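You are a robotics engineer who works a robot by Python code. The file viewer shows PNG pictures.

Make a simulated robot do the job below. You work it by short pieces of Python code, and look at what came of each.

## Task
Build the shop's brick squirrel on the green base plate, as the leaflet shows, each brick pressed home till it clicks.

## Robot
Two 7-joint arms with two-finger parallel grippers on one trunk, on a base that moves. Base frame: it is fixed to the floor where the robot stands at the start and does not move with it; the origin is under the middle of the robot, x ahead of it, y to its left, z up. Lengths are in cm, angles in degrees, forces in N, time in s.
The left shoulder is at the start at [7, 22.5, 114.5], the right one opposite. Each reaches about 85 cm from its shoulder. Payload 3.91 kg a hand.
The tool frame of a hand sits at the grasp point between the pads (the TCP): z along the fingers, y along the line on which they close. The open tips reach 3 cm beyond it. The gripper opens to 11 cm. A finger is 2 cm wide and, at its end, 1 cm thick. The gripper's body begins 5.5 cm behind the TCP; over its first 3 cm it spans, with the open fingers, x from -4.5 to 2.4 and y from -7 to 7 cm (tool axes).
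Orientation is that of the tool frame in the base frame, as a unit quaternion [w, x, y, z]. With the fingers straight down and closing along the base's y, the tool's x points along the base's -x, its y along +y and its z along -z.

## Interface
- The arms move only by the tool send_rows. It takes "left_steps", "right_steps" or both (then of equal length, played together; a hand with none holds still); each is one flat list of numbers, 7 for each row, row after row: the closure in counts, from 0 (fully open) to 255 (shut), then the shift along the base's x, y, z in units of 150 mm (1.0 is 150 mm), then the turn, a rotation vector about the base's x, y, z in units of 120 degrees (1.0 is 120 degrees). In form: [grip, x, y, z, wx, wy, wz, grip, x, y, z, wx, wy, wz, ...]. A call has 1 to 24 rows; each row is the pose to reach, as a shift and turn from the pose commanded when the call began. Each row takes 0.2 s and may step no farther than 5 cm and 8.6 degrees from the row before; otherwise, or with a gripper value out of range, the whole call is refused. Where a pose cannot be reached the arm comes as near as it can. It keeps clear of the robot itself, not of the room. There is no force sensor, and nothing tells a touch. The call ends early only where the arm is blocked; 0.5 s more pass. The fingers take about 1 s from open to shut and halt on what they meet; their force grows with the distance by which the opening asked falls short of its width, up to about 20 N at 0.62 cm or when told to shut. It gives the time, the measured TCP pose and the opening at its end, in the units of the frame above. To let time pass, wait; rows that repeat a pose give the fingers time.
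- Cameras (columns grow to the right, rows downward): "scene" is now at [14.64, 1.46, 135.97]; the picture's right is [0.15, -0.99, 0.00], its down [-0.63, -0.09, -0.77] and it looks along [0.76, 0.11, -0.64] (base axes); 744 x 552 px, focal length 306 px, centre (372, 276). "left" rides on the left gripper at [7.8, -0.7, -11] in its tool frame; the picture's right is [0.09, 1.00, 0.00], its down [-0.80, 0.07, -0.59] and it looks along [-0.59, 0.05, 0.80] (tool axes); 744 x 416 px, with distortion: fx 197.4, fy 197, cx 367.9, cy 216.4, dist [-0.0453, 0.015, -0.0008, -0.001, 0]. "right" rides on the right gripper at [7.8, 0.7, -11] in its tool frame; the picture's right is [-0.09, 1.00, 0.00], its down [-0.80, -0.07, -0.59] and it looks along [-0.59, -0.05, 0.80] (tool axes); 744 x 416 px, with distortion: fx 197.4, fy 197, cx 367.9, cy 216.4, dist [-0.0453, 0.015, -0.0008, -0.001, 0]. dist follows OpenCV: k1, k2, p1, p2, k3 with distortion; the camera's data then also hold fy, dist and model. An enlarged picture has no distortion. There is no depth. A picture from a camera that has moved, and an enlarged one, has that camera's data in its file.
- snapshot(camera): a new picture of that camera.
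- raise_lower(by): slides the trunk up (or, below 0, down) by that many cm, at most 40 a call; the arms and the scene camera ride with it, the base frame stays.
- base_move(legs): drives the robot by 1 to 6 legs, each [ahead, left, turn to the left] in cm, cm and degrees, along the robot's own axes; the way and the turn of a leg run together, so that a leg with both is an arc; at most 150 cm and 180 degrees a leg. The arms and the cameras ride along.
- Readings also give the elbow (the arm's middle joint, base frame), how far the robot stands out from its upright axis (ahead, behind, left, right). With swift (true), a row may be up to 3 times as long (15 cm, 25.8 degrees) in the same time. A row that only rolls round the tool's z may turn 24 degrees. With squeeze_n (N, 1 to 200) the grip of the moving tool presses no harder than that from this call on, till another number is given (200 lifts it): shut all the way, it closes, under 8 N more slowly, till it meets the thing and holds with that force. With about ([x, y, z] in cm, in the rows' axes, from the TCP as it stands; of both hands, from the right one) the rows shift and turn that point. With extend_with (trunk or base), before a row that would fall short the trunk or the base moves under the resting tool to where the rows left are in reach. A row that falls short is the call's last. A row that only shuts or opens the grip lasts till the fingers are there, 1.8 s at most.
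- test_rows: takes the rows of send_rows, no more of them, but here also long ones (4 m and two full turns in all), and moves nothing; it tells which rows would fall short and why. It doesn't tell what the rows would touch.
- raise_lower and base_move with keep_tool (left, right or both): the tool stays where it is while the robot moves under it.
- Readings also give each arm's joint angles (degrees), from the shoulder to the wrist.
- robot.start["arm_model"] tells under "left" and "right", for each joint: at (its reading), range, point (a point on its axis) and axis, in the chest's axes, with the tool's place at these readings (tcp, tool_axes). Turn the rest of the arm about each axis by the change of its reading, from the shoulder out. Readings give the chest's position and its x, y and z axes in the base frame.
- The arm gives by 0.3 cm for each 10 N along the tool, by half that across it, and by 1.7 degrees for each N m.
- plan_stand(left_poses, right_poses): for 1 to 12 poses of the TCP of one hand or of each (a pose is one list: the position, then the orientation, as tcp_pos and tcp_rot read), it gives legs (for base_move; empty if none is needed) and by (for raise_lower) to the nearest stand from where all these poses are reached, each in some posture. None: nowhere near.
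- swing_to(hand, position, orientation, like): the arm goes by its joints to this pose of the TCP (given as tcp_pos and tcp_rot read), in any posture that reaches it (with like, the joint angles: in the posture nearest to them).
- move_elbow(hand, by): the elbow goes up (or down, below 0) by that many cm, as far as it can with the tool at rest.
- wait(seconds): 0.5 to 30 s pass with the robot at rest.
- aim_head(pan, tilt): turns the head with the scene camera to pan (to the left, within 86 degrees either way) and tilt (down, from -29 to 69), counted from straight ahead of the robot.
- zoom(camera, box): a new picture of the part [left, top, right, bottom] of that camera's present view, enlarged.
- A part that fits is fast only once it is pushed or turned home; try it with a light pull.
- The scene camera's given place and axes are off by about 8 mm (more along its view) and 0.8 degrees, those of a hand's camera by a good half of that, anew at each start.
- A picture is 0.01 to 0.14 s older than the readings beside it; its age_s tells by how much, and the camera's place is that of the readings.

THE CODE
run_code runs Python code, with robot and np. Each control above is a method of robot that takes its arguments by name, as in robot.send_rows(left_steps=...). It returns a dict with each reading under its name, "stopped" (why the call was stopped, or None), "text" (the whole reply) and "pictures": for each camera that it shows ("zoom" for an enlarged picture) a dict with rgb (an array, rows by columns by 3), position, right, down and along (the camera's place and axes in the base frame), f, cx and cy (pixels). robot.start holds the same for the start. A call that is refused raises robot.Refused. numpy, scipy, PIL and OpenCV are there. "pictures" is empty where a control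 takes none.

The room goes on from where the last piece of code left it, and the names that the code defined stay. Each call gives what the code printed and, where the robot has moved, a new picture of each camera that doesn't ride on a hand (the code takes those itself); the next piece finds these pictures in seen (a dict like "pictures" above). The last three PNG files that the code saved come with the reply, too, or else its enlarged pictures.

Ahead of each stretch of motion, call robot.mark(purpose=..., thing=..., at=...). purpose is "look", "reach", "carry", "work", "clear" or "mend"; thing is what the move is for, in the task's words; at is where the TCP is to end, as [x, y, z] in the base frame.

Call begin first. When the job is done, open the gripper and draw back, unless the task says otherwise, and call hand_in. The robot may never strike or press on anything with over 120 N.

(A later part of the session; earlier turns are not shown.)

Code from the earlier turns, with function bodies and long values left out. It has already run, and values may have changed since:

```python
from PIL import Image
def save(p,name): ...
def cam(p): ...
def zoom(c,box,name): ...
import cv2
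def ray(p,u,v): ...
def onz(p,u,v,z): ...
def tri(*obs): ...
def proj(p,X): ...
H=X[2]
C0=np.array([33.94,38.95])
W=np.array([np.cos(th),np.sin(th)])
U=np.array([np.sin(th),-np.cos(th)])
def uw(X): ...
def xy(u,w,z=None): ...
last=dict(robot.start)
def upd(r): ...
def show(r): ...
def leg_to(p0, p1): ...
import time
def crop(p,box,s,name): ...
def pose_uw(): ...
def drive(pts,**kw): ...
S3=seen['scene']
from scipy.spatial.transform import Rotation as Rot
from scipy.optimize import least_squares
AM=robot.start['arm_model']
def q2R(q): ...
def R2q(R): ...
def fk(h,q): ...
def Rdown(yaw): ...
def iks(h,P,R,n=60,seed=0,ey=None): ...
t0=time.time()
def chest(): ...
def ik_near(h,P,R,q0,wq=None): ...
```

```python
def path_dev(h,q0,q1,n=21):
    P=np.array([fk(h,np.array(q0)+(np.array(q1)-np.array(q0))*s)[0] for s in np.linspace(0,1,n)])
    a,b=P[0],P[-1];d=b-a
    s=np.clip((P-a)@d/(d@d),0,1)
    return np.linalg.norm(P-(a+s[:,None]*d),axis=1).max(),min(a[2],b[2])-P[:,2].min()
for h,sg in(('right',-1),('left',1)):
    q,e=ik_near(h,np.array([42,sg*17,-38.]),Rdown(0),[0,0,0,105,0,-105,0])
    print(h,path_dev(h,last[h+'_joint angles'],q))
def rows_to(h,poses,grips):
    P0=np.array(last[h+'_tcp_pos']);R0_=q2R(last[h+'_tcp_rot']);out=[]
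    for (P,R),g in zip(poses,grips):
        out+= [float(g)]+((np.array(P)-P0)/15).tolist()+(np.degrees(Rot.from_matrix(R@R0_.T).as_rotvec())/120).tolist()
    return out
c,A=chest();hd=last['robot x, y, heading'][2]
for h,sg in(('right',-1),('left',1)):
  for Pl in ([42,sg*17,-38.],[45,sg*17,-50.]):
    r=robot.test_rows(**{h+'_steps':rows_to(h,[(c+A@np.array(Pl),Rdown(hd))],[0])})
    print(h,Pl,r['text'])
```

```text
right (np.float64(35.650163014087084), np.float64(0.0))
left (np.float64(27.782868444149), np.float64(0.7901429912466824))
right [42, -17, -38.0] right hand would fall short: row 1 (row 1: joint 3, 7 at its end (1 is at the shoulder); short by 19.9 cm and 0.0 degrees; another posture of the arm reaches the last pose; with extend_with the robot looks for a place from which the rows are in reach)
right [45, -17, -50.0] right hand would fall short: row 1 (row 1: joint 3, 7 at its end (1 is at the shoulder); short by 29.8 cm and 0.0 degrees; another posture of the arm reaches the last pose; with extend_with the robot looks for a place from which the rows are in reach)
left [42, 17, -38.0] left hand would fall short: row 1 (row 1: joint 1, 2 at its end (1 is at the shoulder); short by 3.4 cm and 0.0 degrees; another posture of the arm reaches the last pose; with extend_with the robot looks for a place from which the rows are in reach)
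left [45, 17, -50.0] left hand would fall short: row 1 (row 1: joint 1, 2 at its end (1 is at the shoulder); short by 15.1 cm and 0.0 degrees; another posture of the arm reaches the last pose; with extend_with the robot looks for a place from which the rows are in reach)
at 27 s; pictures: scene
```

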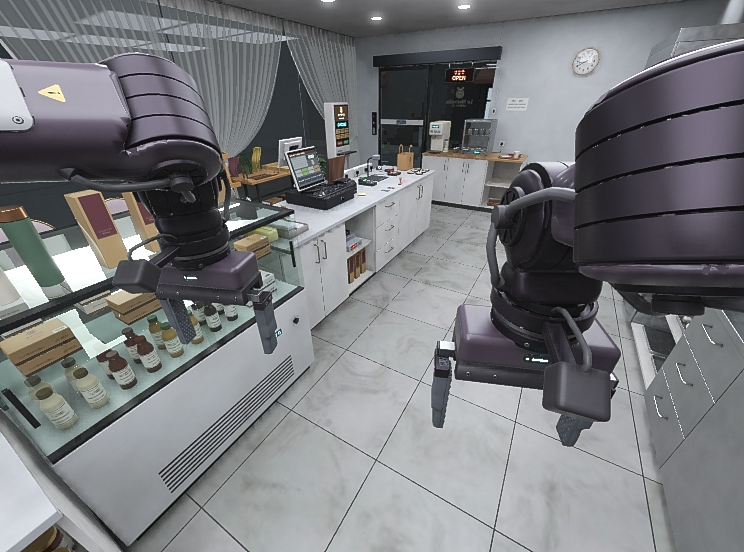

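```python
QT={}
for h,sg in(('right',-1),('left',1)):
    q,e=ik_near(h,np.array([42,sg*17,-38.]),Rdown(0),[0,0,0,105,0,-105,0]);QT[h]=q
    q0=np.array(last[h+'_joint angles']);qm=(q0+q)/2
    print(h,path_dev(h,q0,qm),path_dev(h,qm,q))
    for s in np.linspace(0,1,9):
        p,Rr,pts=fk(h,q0+(q-q0)*s);print(round(s,2),p,Rr[:,2],'elb',pts[3],'wr',pts[5],uw(c+A@p))
```

```text
right (np.float64(13.370687549461122), np.float64(7.847477276108828)) (np.float64(21.88825740589123), np.float64(0.0))
0.0 [36.15 -7.23 -2.37] [ 0.  0. -1.] elb [ 13.23 -30.12  28.38] wr [36.08 -7.26 16.63] [319.4  -77.81 139.79]
0.12 [35.7   4.62 -8.94] [ 0.03  0.24 -0.97] elb [ 22.89 -28.75  24.57] wr [35.1   0.13  9.51] [314.63 -66.96 133.22]
0.25 [31.07 17.   -9.51] [-0.04  0.6  -0.8 ] elb [ 30.6  -27.49  17.53] wr [31.78  5.52  5.61] [305.8  -57.13 132.65]
0.38 [28.18 25.59 -2.66] [-0.05  0.91 -0.42] elb [ 35.34 -26.36   8.19] wr [29.08  8.37  5.32] [299.98 -50.18 139.51]
0.5 [32.92 27.04  6.54] [ 0.18  0.98 -0.02] elb [ 36.5  -25.37  -2.29] wr [29.45  8.36  6.85] [303.88 -47.09 148.69]
0.62 [44.87 20.55  8.95] [0.6 0.8 0.1] elb [ 33.88 -24.5  -12.59] wr [33.51  5.44  7.09] [317.39 -48.74 151.06]
0.75 [55.89  8.35 -1.15] [ 0.87  0.45 -0.22] elb [ 27.74 -23.75 -21.38] wr [39.42 -0.13  3.09] [332.08 -56.1  140.94]
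0.88 [ 56.04  -5.5  -20.3 ] [ 0.66  0.12 -0.74] elb [ 18.78 -23.1  -27.48] wr [43.54 -7.86 -6.19] [337.23 -68.97 121.8 ]
1.0 [ 42. -17. -38.] [-0.  0. -1.] elb [  8.11 -22.5  -30.01] wr [ 41.99 -16.99 -19.  ] [328.32 -84.83 104.15]
left (np.float64(4.200856567015102), np.float64(0.0)) (np.float64(9.132304786885681), np.float64(0.7908356218962638))
0.0 [42.96 26.43 -2.19] [ 0. -0. -1.] elb [15.33 38.84 23.69] wr [42.91 26.44 16.81] [313.43 -44.   139.92]
0.12 [48.71 33.15 -4.91] [ 0.31 -0.1  -0.95] elb [13.01 45.9  17.71] wr [42.88 35.01 13.08] [316.31 -35.64 137.18]
0.25 [53.31 38.74 -8.4 ] [ 0.58 -0.12 -0.81] elb [10.68 50.58  9.75] wr [42.28 41.06  6.9 ] [318.54 -28.76 133.67]
0.38 [ 56.17  43.2  -12.82] [ 0.77 -0.04 -0.64] elb [ 8.68 52.4   0.62] wr [41.58 43.88 -0.67] [319.56 -23.58 129.24]
0.5 [ 56.87  45.88 -18.62] [ 0.83  0.14 -0.54] elb [ 7.27 51.16 -8.71] wr [41.09 43.23 -8.37] [319.22 -20.84 123.44]
0.62 [ 55.37  45.43 -25.77] [ 0.76  0.32 -0.57] elb [  6.57  46.99 -17.25] wr [ 40.98  39.37 -14.94] [317.98 -21.82 116.29]
0.75 [ 52.05  40.42 -33.07] [ 0.57  0.39 -0.72] elb [  6.58  40.31 -24.09] wr [ 41.24  33.01 -19.31] [316.7  -27.71 109.01]
0.88 [ 47.44  30.44 -38.08] [ 0.3   0.28 -0.91] elb [  7.16  31.8  -28.49] wr [ 41.67  25.15 -20.76] [316.04 -38.69 104.02]
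1.0 [ 42.  17. -38.] [-0. -0. -1.] elb [  8.07  22.34 -29.97] wr [ 42.  17. -19.] [315.89 -53.19 104.13]
at 27 s; pictures: none, as the robot has not moved
```

```python
from scipy.optimize import minimize
def plen(h,qs,n=7):
    P=[]
    for a,b in zip(qs[:-1],qs[1:]):
        P+=[fk(h,a+(b-a)*s)[0] for s in np.linspace(0,1,n)]
    P=np.array(P);return np.linalg.norm(np.diff(P,axis=0),axis=1).sum(),P
QM={}
for h in('left','right'):
    q0=np.array(last[h+'_joint angles']);q=QT[h];rg=np.array(AM[h]['range'])
    f=lambda x:plen(h,[q0,x,q])[0]+0.002*np.sum((x-(q0+q)/2)**2)
    s=minimize(f,(q0+q)/2,bounds=[(a+8,b-8) for a,b in rg],method='L-BFGS-B',options=dict(maxiter=25))
    QM[h]=s.x;print(h,np.round(s.x),path_dev(h,q0,s.x),path_dev(h,s.x,q));print(plen(h,[q0,s.x,q])[1])
```

```text
left [-22.  28.  17. 133. -31. -34.  73.] (np.float64(4.144693912044749), np.float64(0.0)) (np.float64(7.60690005243335), np.float64(0.06562286221910796))
[[ 42.96  26.43  -2.19]
 [ 45.25  29.97  -7.53]
 [ 47.05  30.88 -12.84]
 [ 48.45  30.   -16.95]
 [ 49.42  28.55 -19.45]
 [ 49.71  27.51 -20.72]
 [ 48.96  27.15 -21.6 ]
 [ 48.96  27.15 -21.6 ]
 [ 49.83  29.2  -25.26]
 [ 49.65  29.7  -29.19]
 [ 48.61  28.52 -32.9 ]
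 [ 46.89  25.78 -35.87]
 [ 44.64  21.79 -37.67]
 [ 42.    17.   -38.  ]]
right [ 68.  28. -82. 121. -70. -91. -82.] (np.float64(6.894992363152263), np.float64(0.0)) (np.float64(3.395893048888535), np.float64(0.0))
[[ 36.15  -7.23  -2.37]
 [ 40.86  -3.28  -8.62]
 [ 44.1    0.6  -13.19]
 [ 46.44   3.38 -15.98]
 [ 48.29   4.06 -17.39]
 [ 49.55   2.1  -18.14]
 [ 49.63  -2.35 -18.77]
 [ 49.63  -2.35 -18.77]
 [ 49.37   0.46 -17.75]
 [ 49.96   0.43 -17.62]
 [ 50.73  -2.12 -19.5 ]
 [ 50.47  -6.49 -23.91]
 [ 47.86 -11.76 -30.47]
 [ 42.   -17.   -38.  ]]
at 27 s; pictures: none, as the robot has not moved
```

```python
def swing_q(h,q):
    c,A=chest();p,Rr,_=fk(h,q)
    r=robot.swing_to(hand=h,position=(c+A@p).tolist(),orientation=R2q(A@Rr),like=[float(v) for v in q]);upd(r)
    print(h,r['stopped'],r['t'],r[h+'_joint angles'],r['stands out'])
    return r
for h in('left','right'):
    try:
        swing_q(h,QM[h]);swing_q(h,QT[h])
    except robot.Refused as ex: print(h,ex)
```

```text
left None 32.0 [-27.2, 43.0, 13.3, 134.0, -19.1, -31.8, 79.4] [52.6, 26.5, 51.2, 37.0]
left it found no way there; nothing moved
right None 36.5 [66.1, 28.3, -80.8, 122.2, -69.6, -92.2, -83.5] [54.5, 26.5, 51.2, 41.3]
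right it found no way there; nothing moved
at 37 s; pictures: scene
```

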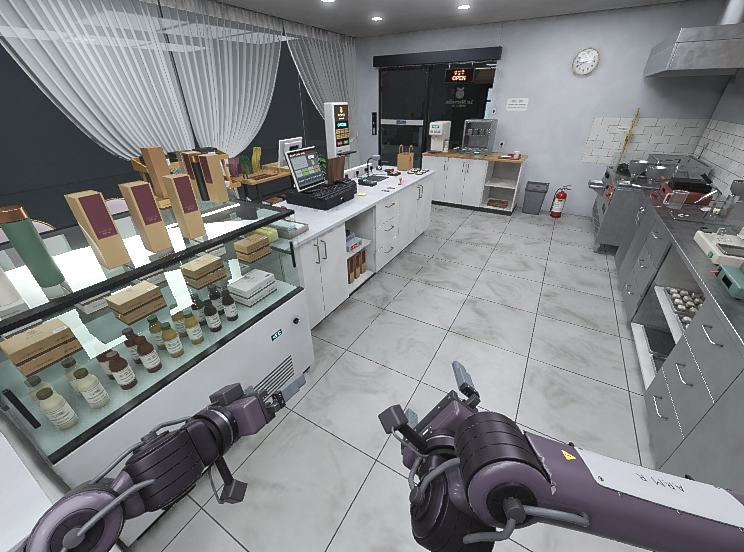

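```python
for h in('left','right'):
    for q in ([-8,0,-9,116,0,-85,5],[-8,3,-9,116,0,-70,5],[-5,8,-15,112,0,-55,5]):
        q=np.array(q,float);print(h,fk(h,q)[0],path_dev(h,last[h+'_joint angles'],q))
        try:
            swing_q(h,q);break
        except robot.Refused as ex: print(h,ex)
```

```text
left [ 46.31  15.39 -38.  ] (np.float64(7.068207150606019), np.float64(0.0))
left None 39.2 [-8.3, 0.1, -7.2, 116.5, -9.8, -85.0, 13.4] [54.5, 26.5, 28.0, 41.5]
right [ 46.31 -15.52 -38.02] (np.float64(5.7713310140434535), np.float64(0.0))
right None 43.0 [-8.2, 0.0, -9.9, 116.3, 3.9, -85.1, 1.8] [49.2, 26.5, 28.0, 28.0]
at 43 s; pictures: scene
```

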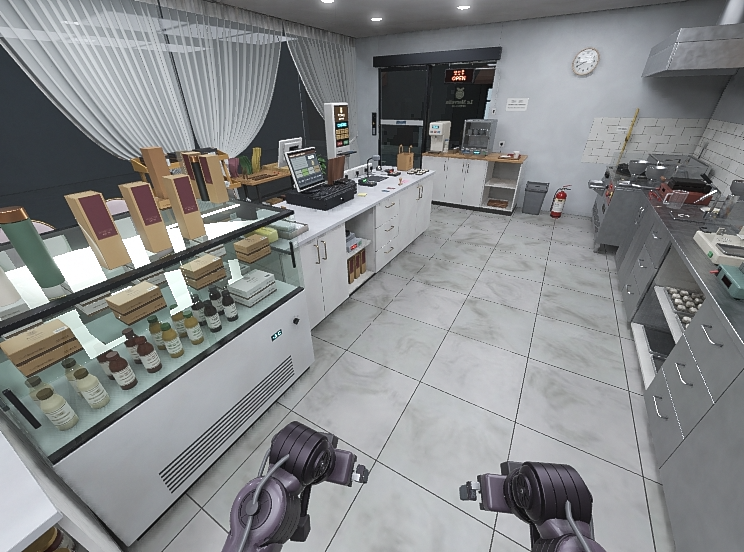

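```python
r=drive([(250,-78,180),(110,-75,180),(10,-68,150)])
```

```text
legs [[17.4, 43.7, 158.4], [140.0, -3.0, 0.0], [99.5, 19.3, -30.0]]
None 64.0 [ 10.04 -60.6  148.8 ]
at 64 s; pictures: scene
```

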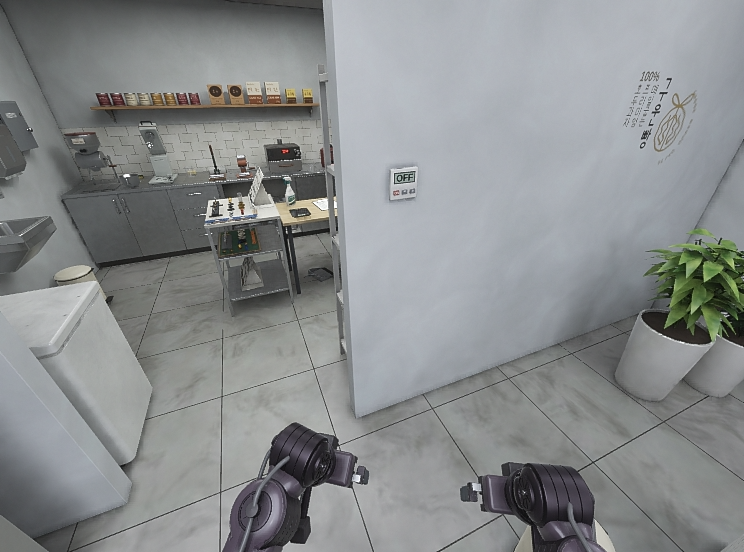

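```python
S4=seen['scene']
for n,(u,v) in dict(wallend=(357,417),wall=(500,365),wall2=(635,315),lw=(128,505),p1=(618,385),p2=(640,399),p3=(663,398)).items():
    print(n,uw(onz(S4,u,v,0)))
for z in (50,55,60):
    print(z,[uw(onz(S4,u,v,z)) for u,v in [(639,315),(660,338),(690,346),(716,336)]])
print([uw(onz(S4,u,v,35)) for u,v in [(518,545),(560,520),(612,545)]])
r=drive([(-72,-25,90)])
```

```text
wallend [-115.68  -20.27    0.  ]
wall [-117.8    88.56    0.  ]
wall2 [-121.59  240.2     0.  ]
lw [-111.12 -135.47    0.  ]
p1 [-75.17 149.53   0.  ]
p2 [-62.63 151.49   0.  ]
p3 [-57.82 165.96   0.  ]
50 [array([-85.19, 153.68,  50.  ]), array([-67.2 , 142.38,  50.  ]), array([-57.3 , 150.33,  50.  ]), array([-56.89, 173.5 ,  50.  ])]
55 [array([-81.68, 144.7 ,  55.  ]), array([-64.46, 133.89,  55.  ]), array([-55.  , 141.49,  55.  ]), array([-54.6 , 163.67,  55.  ])]
60 [array([-78.17, 135.72,  60.  ]), array([-61.73, 125.4 ,  60.  ]), array([-52.69, 132.66,  60.  ]), array([-52.31, 153.83,  60.  ])]
[array([-26.93,   7.83,  35.  ]), array([-27.04,  27.12,  35.  ]), array([-15.44,  37.42,  35.  ])]
legs [[74.5, 56.4, -58.8]]
None 69.0 [-71.42 -27.8   93.1 ]
at 69 s; pictures: scene
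```

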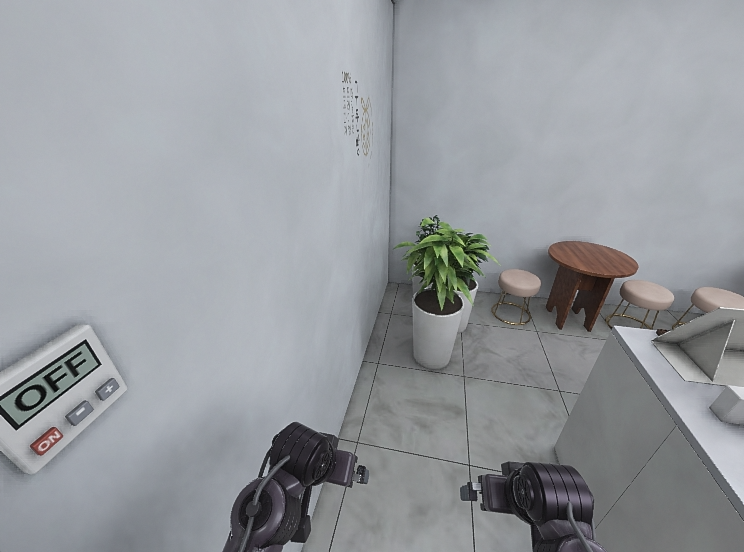

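```python
S5=seen['scene']
print('corner',uw(onz(S5,613,326,H)),uw(onz(S5,613,326,85)),uw(onz(S5,744,490,H)))
for n,(u,v) in dict(cab=(556,447),wall=(345,420),wall2=(388,283),p1=(414,357),p2=(432,369),p3=(449,360),q=(464,330),stool=(511,323),tab=(560,328),tab2=(590,331),st2=(630,340),bw=(520,296)).items():
    print(n,uw(onz(S5,u,v,0)))
for z in (48,52,56):
    print(z,[uw(onz(S5,u,v,z)) for u,v in [(412,300),(436,317),(463,304)]])
print([uw(onz(S5,u,v,85)) for u,v in [(395,246),(499,262),(472,300),(441,306)]])
print([uw(onz(S5,u,v,72)) for u,v in [(548,252),(600,277),(638,265)]])
print([uw(onz(S5,u,v,45)) for u,v in [(520,278),(647,291),(720,298)]])
zoom('scene',[380,200,640,400],'z1.png')
zoom('scene',[600,280,744,430],'z2.png')
```

```text
corner [  1.07 107.41  83.58] [ -0.22 105.33  85.  ] [ 5.16 44.99 83.58]
cab [  2.   106.16   0.  ]
wall [-115.67   95.35    0.  ]
wall2 [-119.65  255.04    0.  ]
p1 [-81.51 156.08   0.  ]
p2 [-67.8  147.35   0.  ]
p3 [-56.25 158.9    0.  ]
q [-44.77 196.04   0.  ]
stool [ -5.6  214.56   0.  ]
tab [ 33.1  216.86   0.  ]
tab2 [ 56.  218.3   0. ]
st2 [ 82.77 213.43   0.  ]
bw [  9.19 260.32   0.  ]
48 [array([-86.49, 159.49,  48.  ]), array([-69.76, 144.33,  48.  ]), array([-53.13, 162.51,  48.  ])]
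52 [array([-86.05, 153.63,  52.  ]), array([-69.89, 138.99,  52.  ]), array([-53.83, 156.55,  52.  ])]
56 [array([-85.61, 147.77,  56.  ]), array([-70.02, 133.65,  56.  ]), array([-54.53, 150.59,  56.  ])]
[array([-99.99, 162.68,  85.  ]), array([-38.76, 154.5 ,  85.  ]), array([-55.46, 111.61,  85.  ]), array([-69.21, 103.55,  85.  ])]
[array([  2.22, 205.34,  72.  ]), array([ 23.93, 174.61,  72.  ]), array([ 54.  , 197.45,  72.  ])]
[array([ -8.86, 212.85,  45.  ]), array([ 77.11, 213.88,  45.  ]), array([121.85, 215.11,  45.  ])]
at 69 s; pictures: z1.png, z2.png
```

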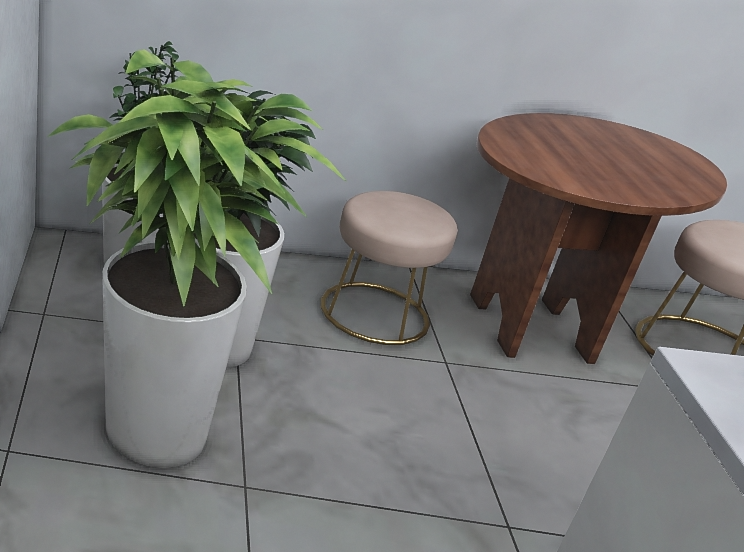

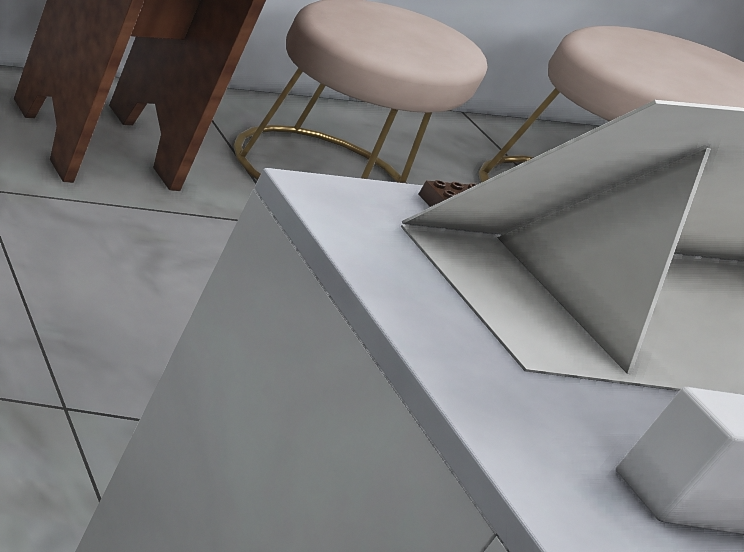

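```python
upd(robot.aim_head(pan=-10,tilt=50))
r=drive([(-73,45,85)])
r=drive([(-37,101,45)])
```

```text
legs [[72.8, 2.8, -8.1]]
None 74.9 [-72.53  46.22  84.6 ]
legs [[66.0, -9.0, -39.6]]
None 79.6 [-37.51 102.09  45.9 ]
at 80 s; pictures: scene
```

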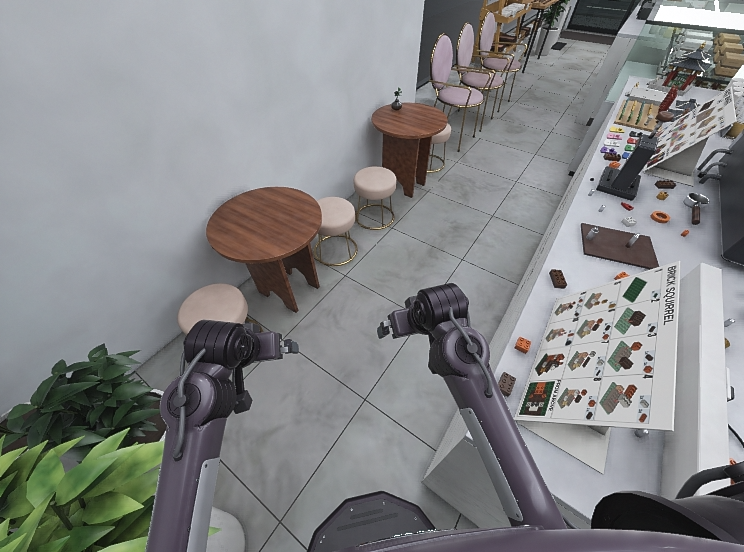

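```python
S6=seen['scene']
z=zoom('scene',[500,250,700,440],'z1.png')
zoom('scene',[570,60,744,260],'z2.png')
print('corner',uw(onz(S6,424,481,0)))
for n,(u,v) in dict(b1=(507,384),b2=(523,345),b3=(558,277),e=(520,300),e2=(620,95)).items():
    print(n,uw(onz(S6,u,v,85)))
print([uw(onz(S6,u,v,58)) for u,v in [(207,235),(275,188),(322,215),(275,260),(310,245)]])
print([uw(onz(S6,u,v,0)) for u,v in [(297,311),(318,289),(355,255),(395,222),(410,197)]])
```

```text
corner [  0.75 103.03   0.  ]
b1 [ 16.64 100.72  85.  ]
b2 [ 29.87 101.11  85.  ]
b3 [ 61.04 100.09  85.  ]
e [ 44.49 107.    85.  ]
e2 [245.16 110.34  85.  ]
[array([ 16.14, 245.28,  58.  ]), array([ 63.96, 248.38,  58.  ]), array([ 61.84, 209.53,  58.  ]), array([ 24.57, 205.01,  58.  ]), array([ 41.44, 198.82,  58.  ])]
[array([ 31.39, 212.76,   0.  ]), array([ 52.15, 214.02,   0.  ]), array([ 91.42, 213.6 ,   0.  ]), array([139.69, 210.43,   0.  ]), array([175.66, 218.41,   0.  ])]
at 80 s; pictures: z1.png, z2.png
```

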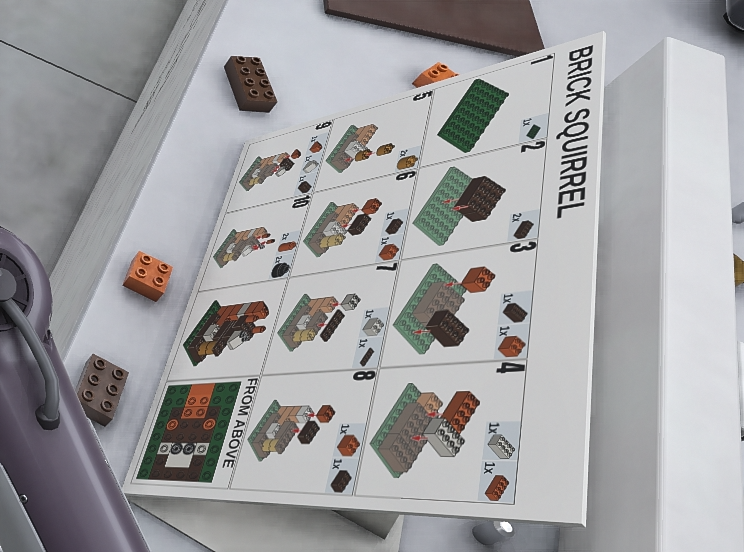

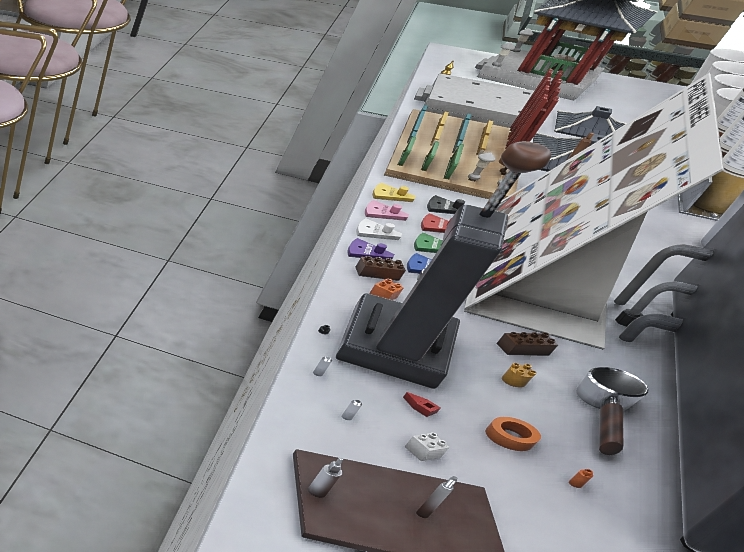

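```python
def ztiles(c,box,step=110,size=(124,92)):
    l,t,r_,b=box;out=[]
    nx=max(1,int(np.ceil((r_-l-size[0])/(size[0]-14)))+1);ny=max(1,int(np.ceil((b-t-size[1])/(size[1]-12)))+1)
    for x in np.linspace(l,max(l,r_-size[0]),nx):
        for y in np.linspace(t,max(t,b-size[1]),ny):
            out.append(robot.zoom(camera=c,box=[int(x),int(y),int(x)+size[0],int(y)+size[1]])['pictures']['zoom'])
    return out
def warp_pts(tiles,X,shape):
    acc=np.zeros(shape+(3,));wt=np.zeros(shape)
    for p in tiles:
        uv=proj(p,X).reshape(shape+(2,)).astype(np.float32)
        hh,ww=p['rgb'].shape[:2]
        w=np.clip(np.minimum(np.minimum(uv[...,0],ww-1-uv[...,0]),np.minimum(uv[...,1],hh-1-uv[...,1])),0,40)
        im=cv2.remap(p['rgb'],uv[...,0],uv[...,1],cv2.INTER_CUBIC)
        acc+=im*w[...,None];wt+=w
    return (acc/np.maximum(wt,1e-6)[...,None]).astype(np.uint8)
def rectify(tiles,pref,quad,size):
    # quad: TL,TR,BR,BL pixels in pref
    Wd,Ht=size
    Hm=cv2.getPerspectiveTransform(np.float32([[0,0],[Wd,0],[Wd,Ht],[0,Ht]]),np.float32(quad))
    g=np.stack(np.meshgrid(np.arange(Wd),np.arange(Ht)),-1).reshape(-1,1,2).astype(np.float32)
    uv=cv2.perspectiveTransform(g,Hm).reshape(-1,2)
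    d=np.array(pref['along'])+((uv[:,0]-pref['cx'])/pref['f'])[:,None]*np.array(pref['right'])+((uv[:,1]-pref['cy'])/pref['f'])[:,None]*np.array(pref['down'])
    return warp_pts(tiles,np.array(pref['position'])+100*d,(Ht,Wd))
T6=ztiles('scene',[505,255,690,435]);print(len(T6))
LF=rectify(T6,z,[(605,31),(584,525),(128,493),(245,143)],(1600,1200))
Image.fromarray(LF).save('leaf.png')
```

```text
6
at 80 s; pictures: leaf.png
```

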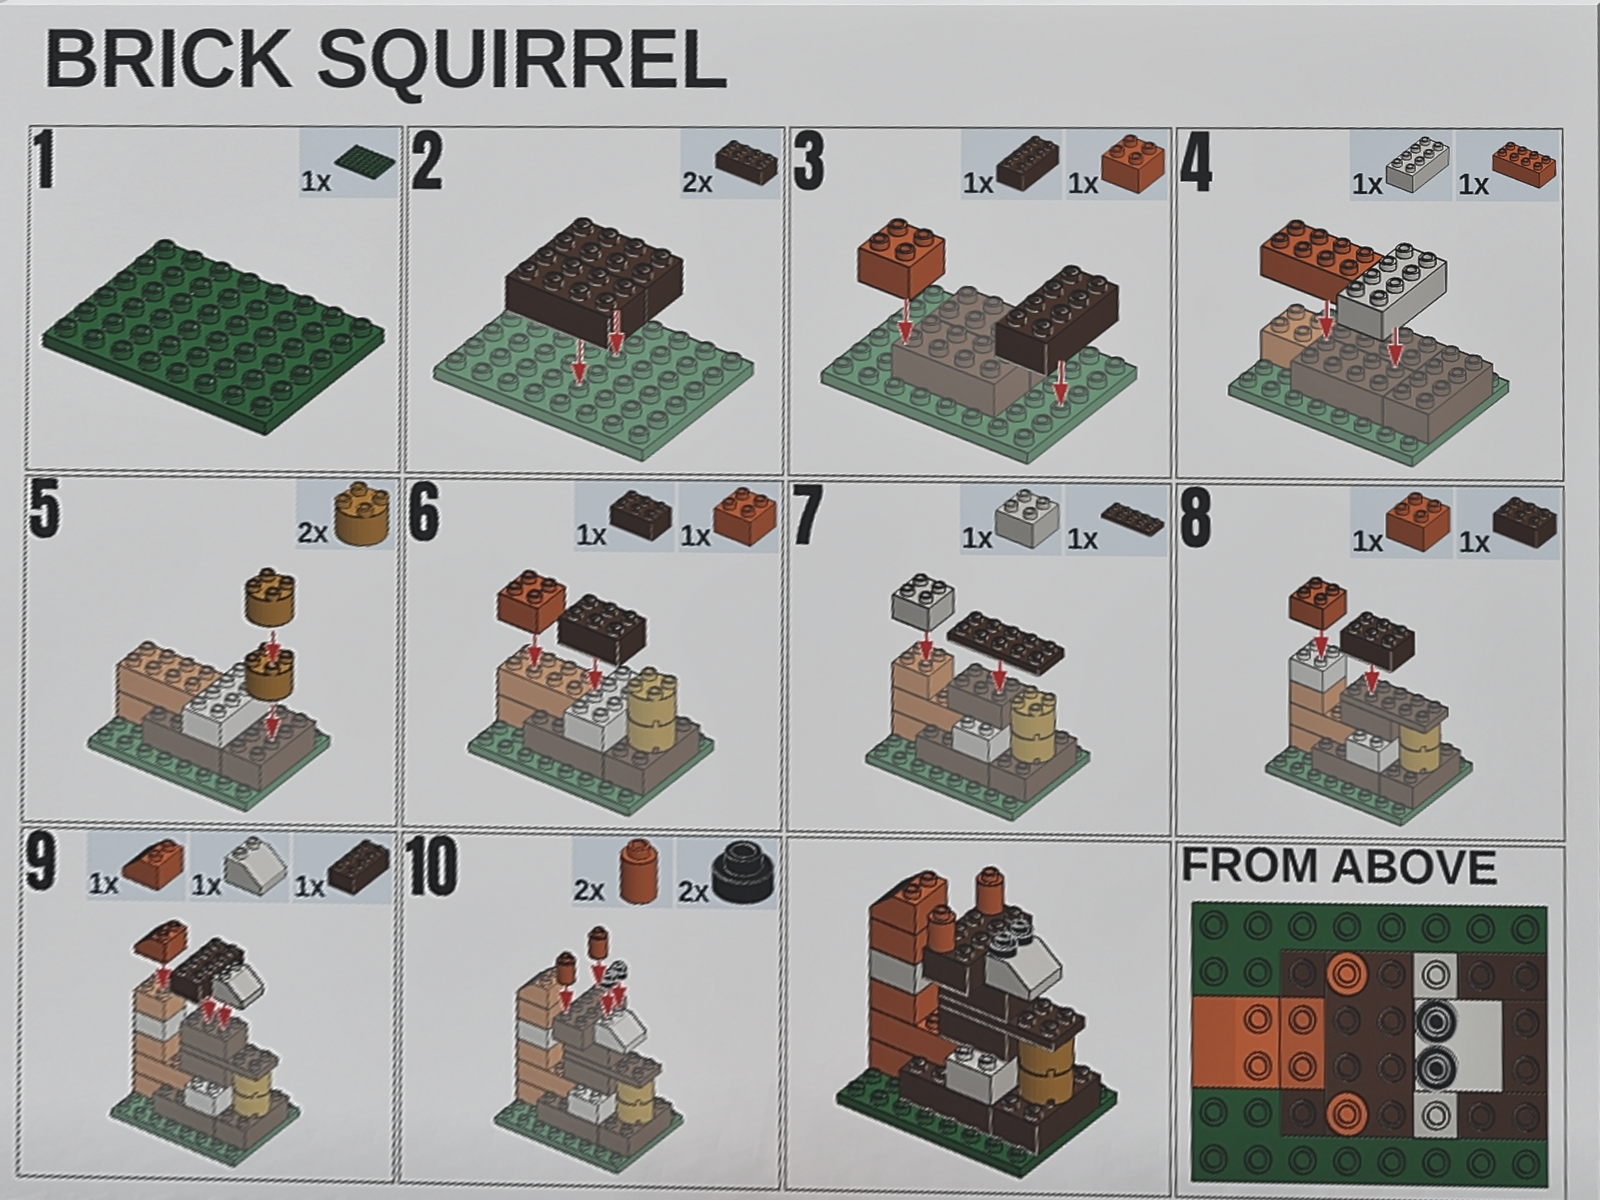

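```python
robot.mark(purpose='look',thing='bricks for the squirrel',at=[float(v) for v in xy(110,125,104)])
r=drive([(-24,131.5,22)])
r=drive([(8,143,0)])
```

```text
legs [[27.8, 17.0, -23.9]]
None 82.5 [-23.94 132.15  22.5 ]
legs [[33.7, 4.4, -22.5]]
None 85.3 [  8.19 142.53  -1.  ]
at 85 s; pictures: scene
```

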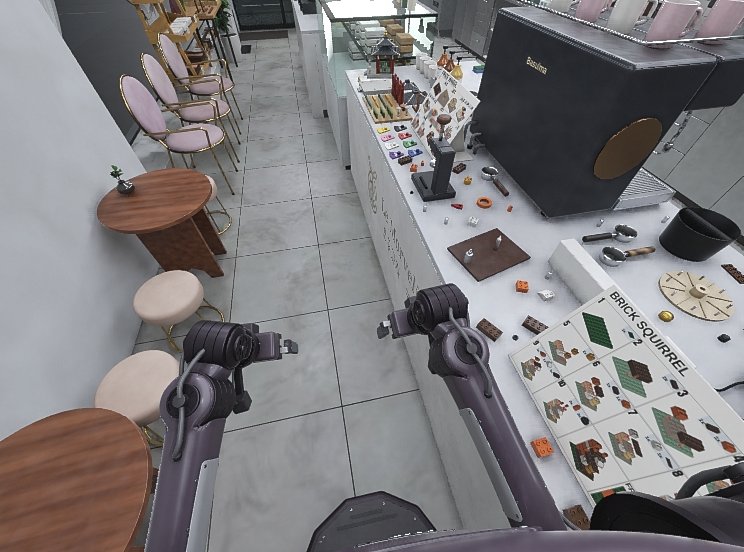

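```python
S7=seen['scene']
T7=ztiles('scene',[370,90,744,460]);print(len(T7))
def ortho(tiles,u0,u1,w0,w1,z,s,name=None,grid=10):
    us=np.arange(u0,u1,1/s);ws=np.arange(w1,w0,-1/s)
    Ug,Wg=np.meshgrid(us,ws)
    X=np.concatenate([C0+Ug.reshape(-1,1)*U+Wg.reshape(-1,1)*W,np.full((Ug.size,1),z)],1)
    im=warp_pts(tiles,X,Ug.shape).copy()
    if grid:
        for u in range(int(np.ceil(u0/grid))*grid,int(u1),grid):
            x=int((u-u0)*s);cv2.line(im,(x,0),(x,12),(255,0,0),1);cv2.putText(im,str(u),(x+2,24),0,0.45,(255,0,0),1)
        for w in range(int(np.ceil(w0/grid))*grid,int(w1),grid):
            y=int((w1-w)*s);cv2.line(im,(0,y),(12,y),(255,0,0),1);cv2.putText(im,str(w),(14,y+4),0,0.45,(255,0,0),1)
    if name: Image.fromarray(im).save(name)
    return im
ortho(T7,10,190,0,115,85,9,'map.png')
zoom('scene',[470,220,640,350],'z1.png')
zoom('scene',[385,120,525,230],'z2.png')
```

```text
20
at 85 s; pictures: map.png, z1.png, z2.png
```

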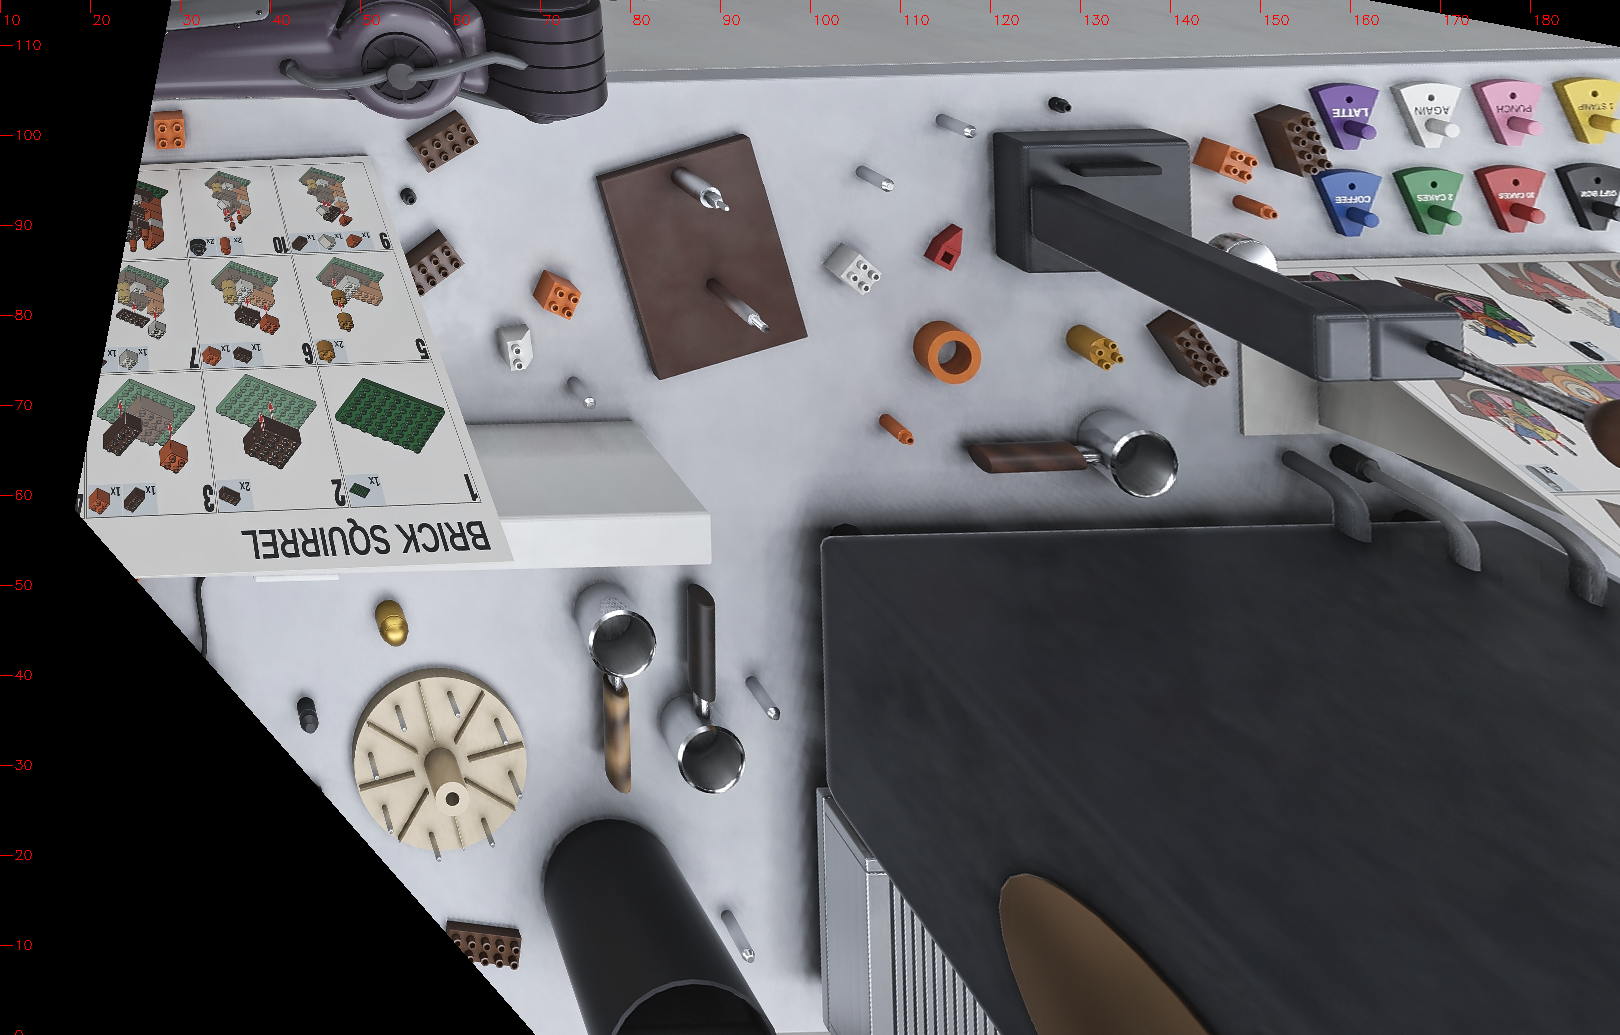

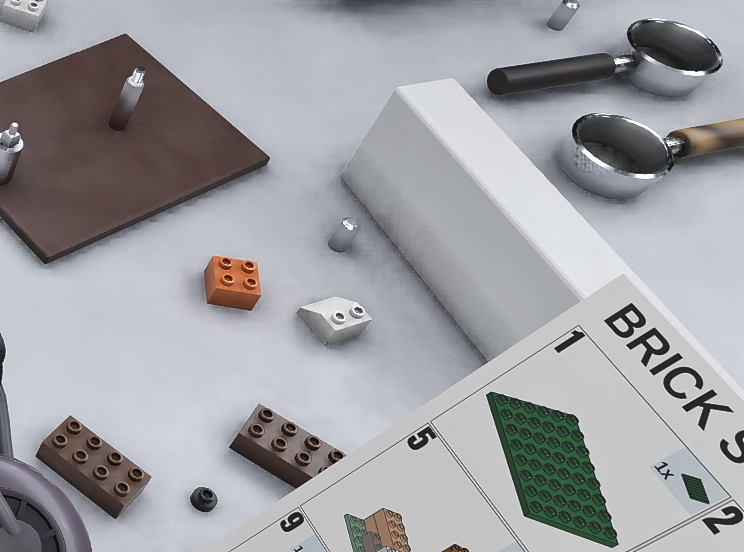

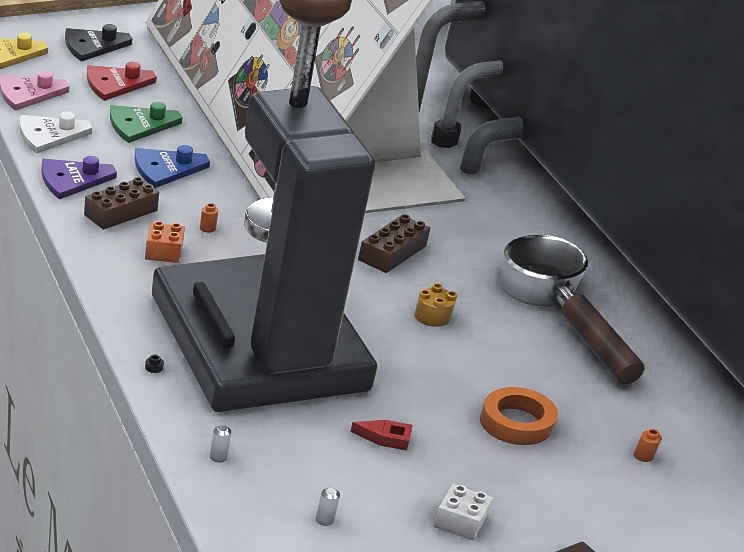

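```python
zoom('scene',[340,40,460,130],'z1.png')
zoom('scene',[410,40,510,115],'z2.png')
crop(S6,(560,240,744,500),4,'z3.png')
```

```text
at 85 s; pictures: z1.png, z2.png, z3.png
```

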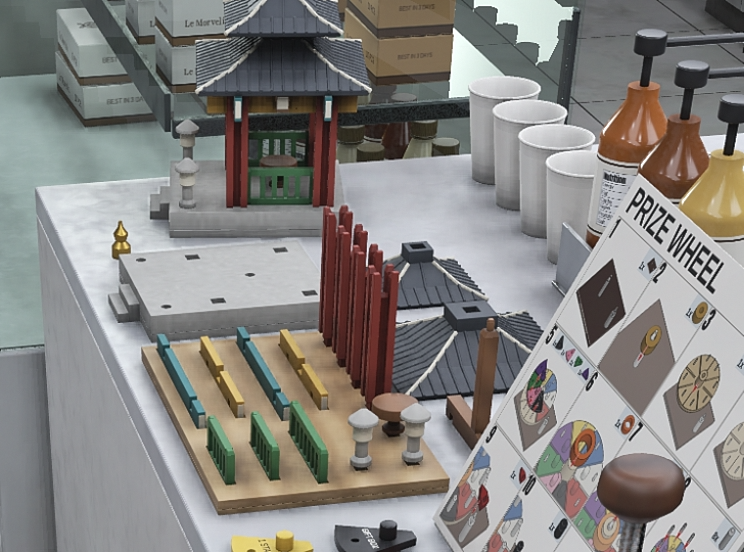

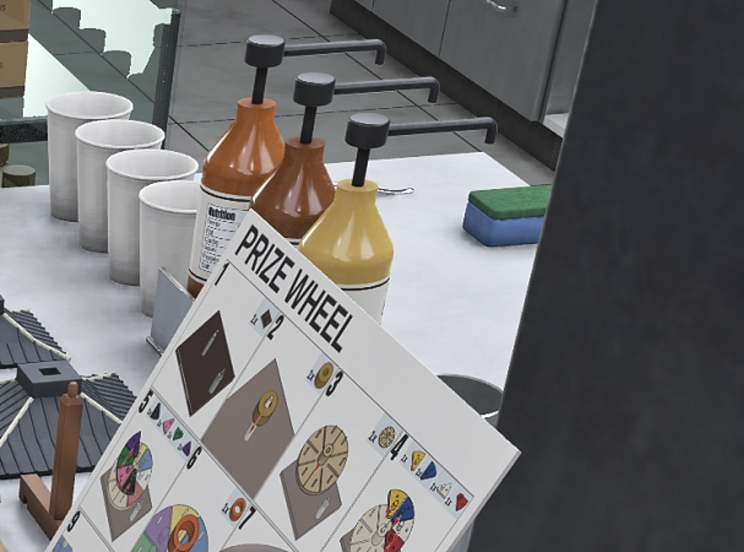

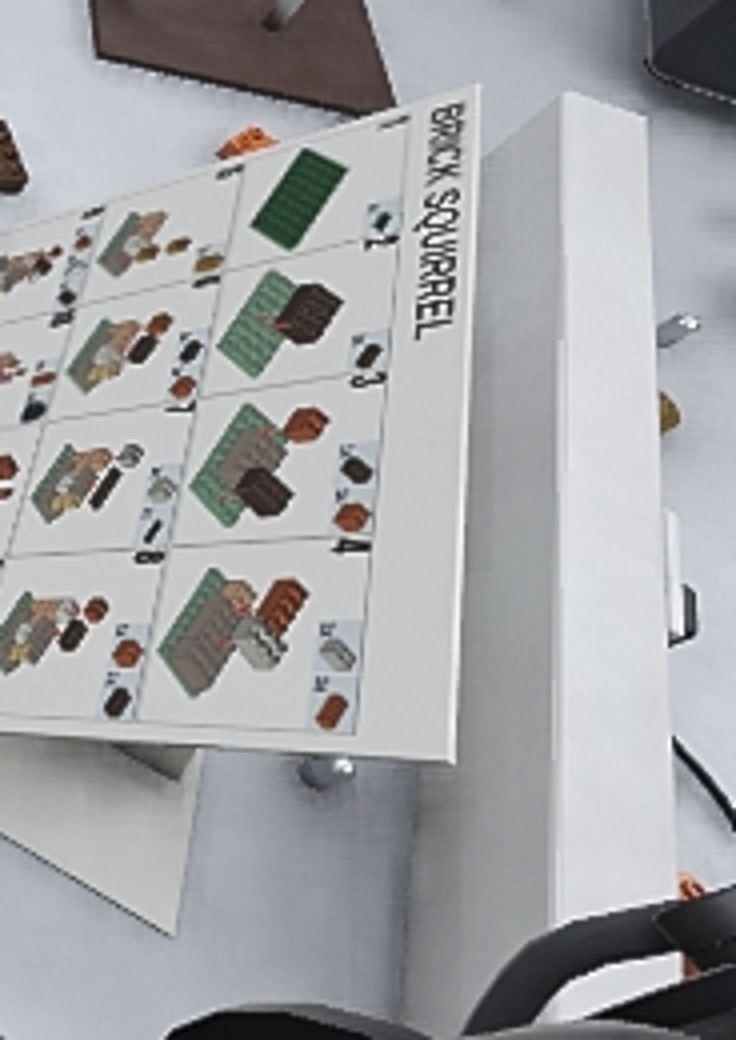

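```python
r=upd(robot.aim_head(pan=-78,tilt=45))
S8=r['pictures']['scene']
T8=ztiles('scene',[190,110,560,420]);print(len(T8))
ortho(T8,-5,115,0,112,85,11,'map.png');
```

```text
Traceback (most recent call last):
  File "code29", line 3, in <module>
    S8=r['pictures']['scene']
       ~~~~~~~~~~~~~^^^^^^^^^
KeyError: 'scene'
at 87 s; pictures: scene
```

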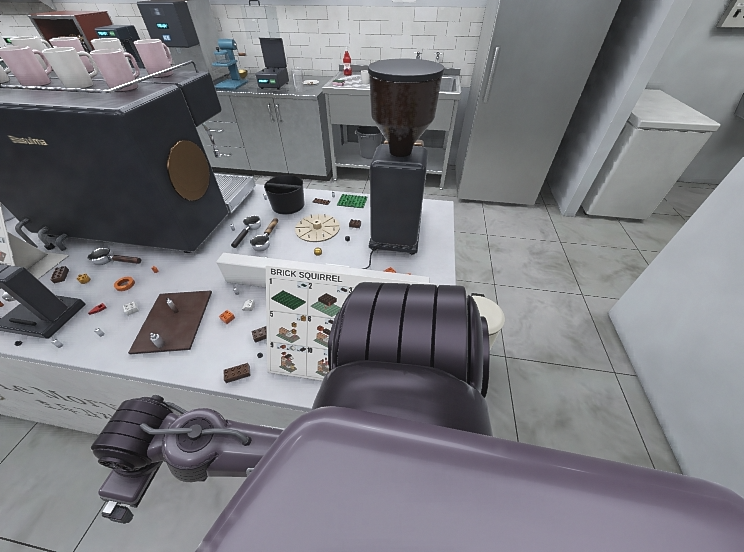

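```python
S8=seen['scene']
zoom('scene',[350,215,470,305],'z1.png')
zoom('scene',[200,240,330,390],'z2.png')
zoom('scene',[0,225,180,370],'z3.png')
T8=ztiles('scene',[0,170,460,400]);print(len(T8))
print(uw(onz(S8,390,270,86)))
```

```text
15
[24.08 53.73 86.  ]
at 87 s; pictures: z1.png, z2.png, z3.png
```

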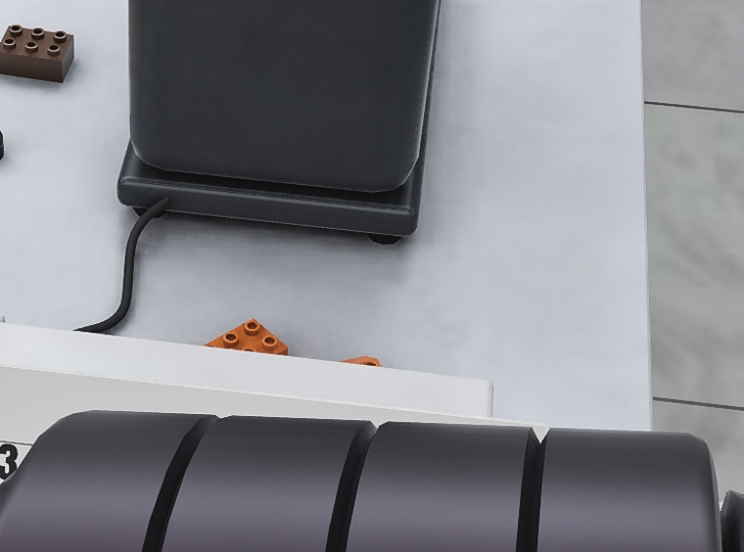

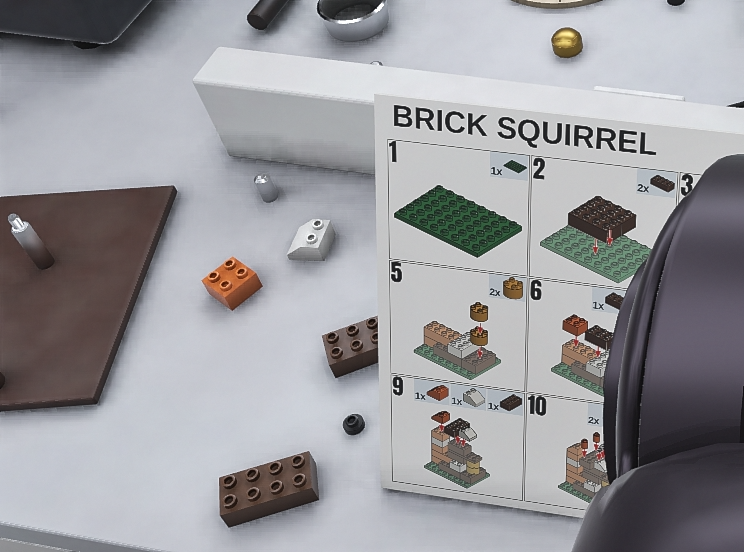

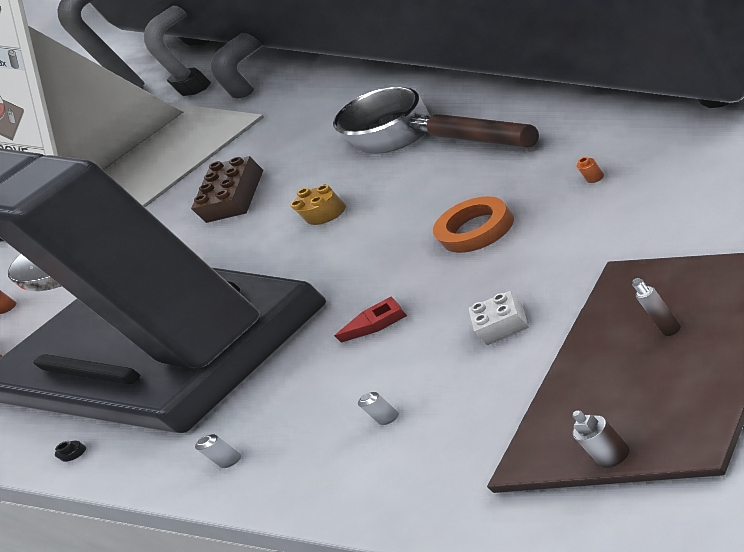

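```python
X,e=tri((z,605,31),(S7,617,285),(S8,266,263));print('TL',uw(X),e)
X,e=tri((z,245,143),(S7,509,355),(S8,269,371));print('BL',uw(X),e)
X,e=tri((z,584,525),(S5,723,307));print('TR',uw(X),e)
print('BR',uw(onz(z,128,493,85)))
c,A=chest();hd=last['robot x, y, heading'][2]
def test_local(h,Pl,yaw,tilt=0):
    R=Rdown(hd+yaw)@Rot.from_euler('y',tilt,degrees=True).as_matrix()
    r=robot.test_rows(**{h+'_steps':rows_to(h,[(c+A@np.array(Pl,float),R)],[0])})
    return r['text']
for yaw in (0,-45,45,-90,90,135,-135):
    for Pl in ([42,-12,-54],[42,-12,-46],[42,-12,-40]):
        print(yaw,Pl,test_local('right',Pl,yaw)[:170])
```

```text
TL [ 51.09  83.59 112.14] [np.float64(0.23275376724904526), np.float64(0.48275085944757107), np.float64(0.6706534444055601)]
BL [50.41 98.45 85.9 ] [np.float64(0.2640910410112129), np.float64(0.4503381091580334), np.float64(0.7061845605891865)]
TR [  9.26  81.78 112.57] [np.float64(0.3165686219002041), np.float64(0.31656862190019763)]
BR [ 9.62 95.91 85.  ]
0 [42, -12, -54] every row is in reach
0 [42, -12, -46] every row is in reach
0 [42, -12, -40] right hand would fall short: row 1 (row 1: the arm would meet the robot's body; short by 1.1 cm and 4.0 degrees; another posture of the arm reaches the last pose; with ex
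-45 [42, -12, -54] every row is in reach
-45 [42, -12, -46] every row is in reach
-45 [42, -12, -40] every row is in reach
45 [42, -12, -54] every row is in reach
45 [42, -12, -46] every row is in reach
45 [42, -12, -40] every row is in reach
-90 [42, -12, -54] every row is in reach
-90 [42, -12, -46] every row is in reach
-90 [42, -12, -40] every row is in reach
90 [42, -12, -54] every row is in reach
90 [42, -12, -46] every row is in reach
90 [42, -12, -40] every row is in reach
135 [42, -12, -54] every row is in reach
135 [42, -12, -46] every row is in reach
135 [42, -12, -40] every row is in reach
-135 [42, -12, -54] every row is in reach
-135 [42, -12, -46] every row is in reach
-135 [42, -12, -40] every row is in reach
at 87 s; pictures: scene
```

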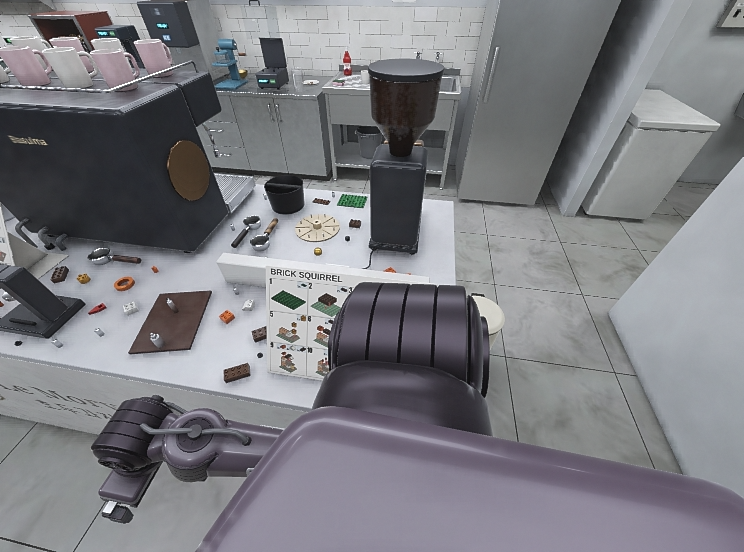

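```python
robot.mark(purpose='reach',thing='two brown 2x4 bricks (step 2)',at=[float(v) for v in xy(58,93,100)])
upd(robot.aim_head(pan=-5,tilt=55))
r=drive([(50,146,-25),(77,141,-90)])
```

```text
legs [[40.2, 12.9, -24.0], [19.8, 21.2, -65.0]]
None 94.9 [ 76.08 141.12 -92.7 ]
at 95 s; pictures: scene
```

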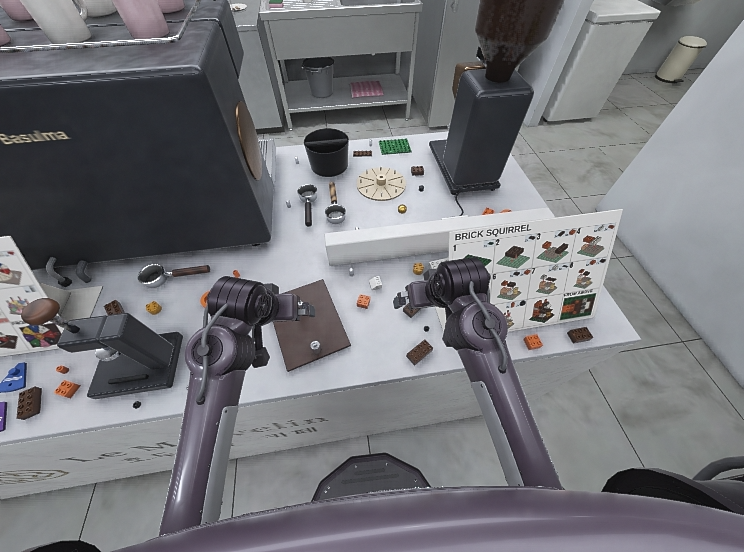

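```python
S9=seen['scene']
T9=ztiles('scene',[0,190,640,440]);print(len(T9))
zoom('scene',[345,245,469,370],'z1.png')
R9=robot.snapshot(camera='right')['pictures']['right'];save(R9,'r.png')
L9=robot.snapshot(camera='left')['pictures']['left']
ortho(T9,0,170,40,112,85,9.5,'map.png');
```

```text
18
at 95 s; pictures: z1.png, r.png, map.png
```

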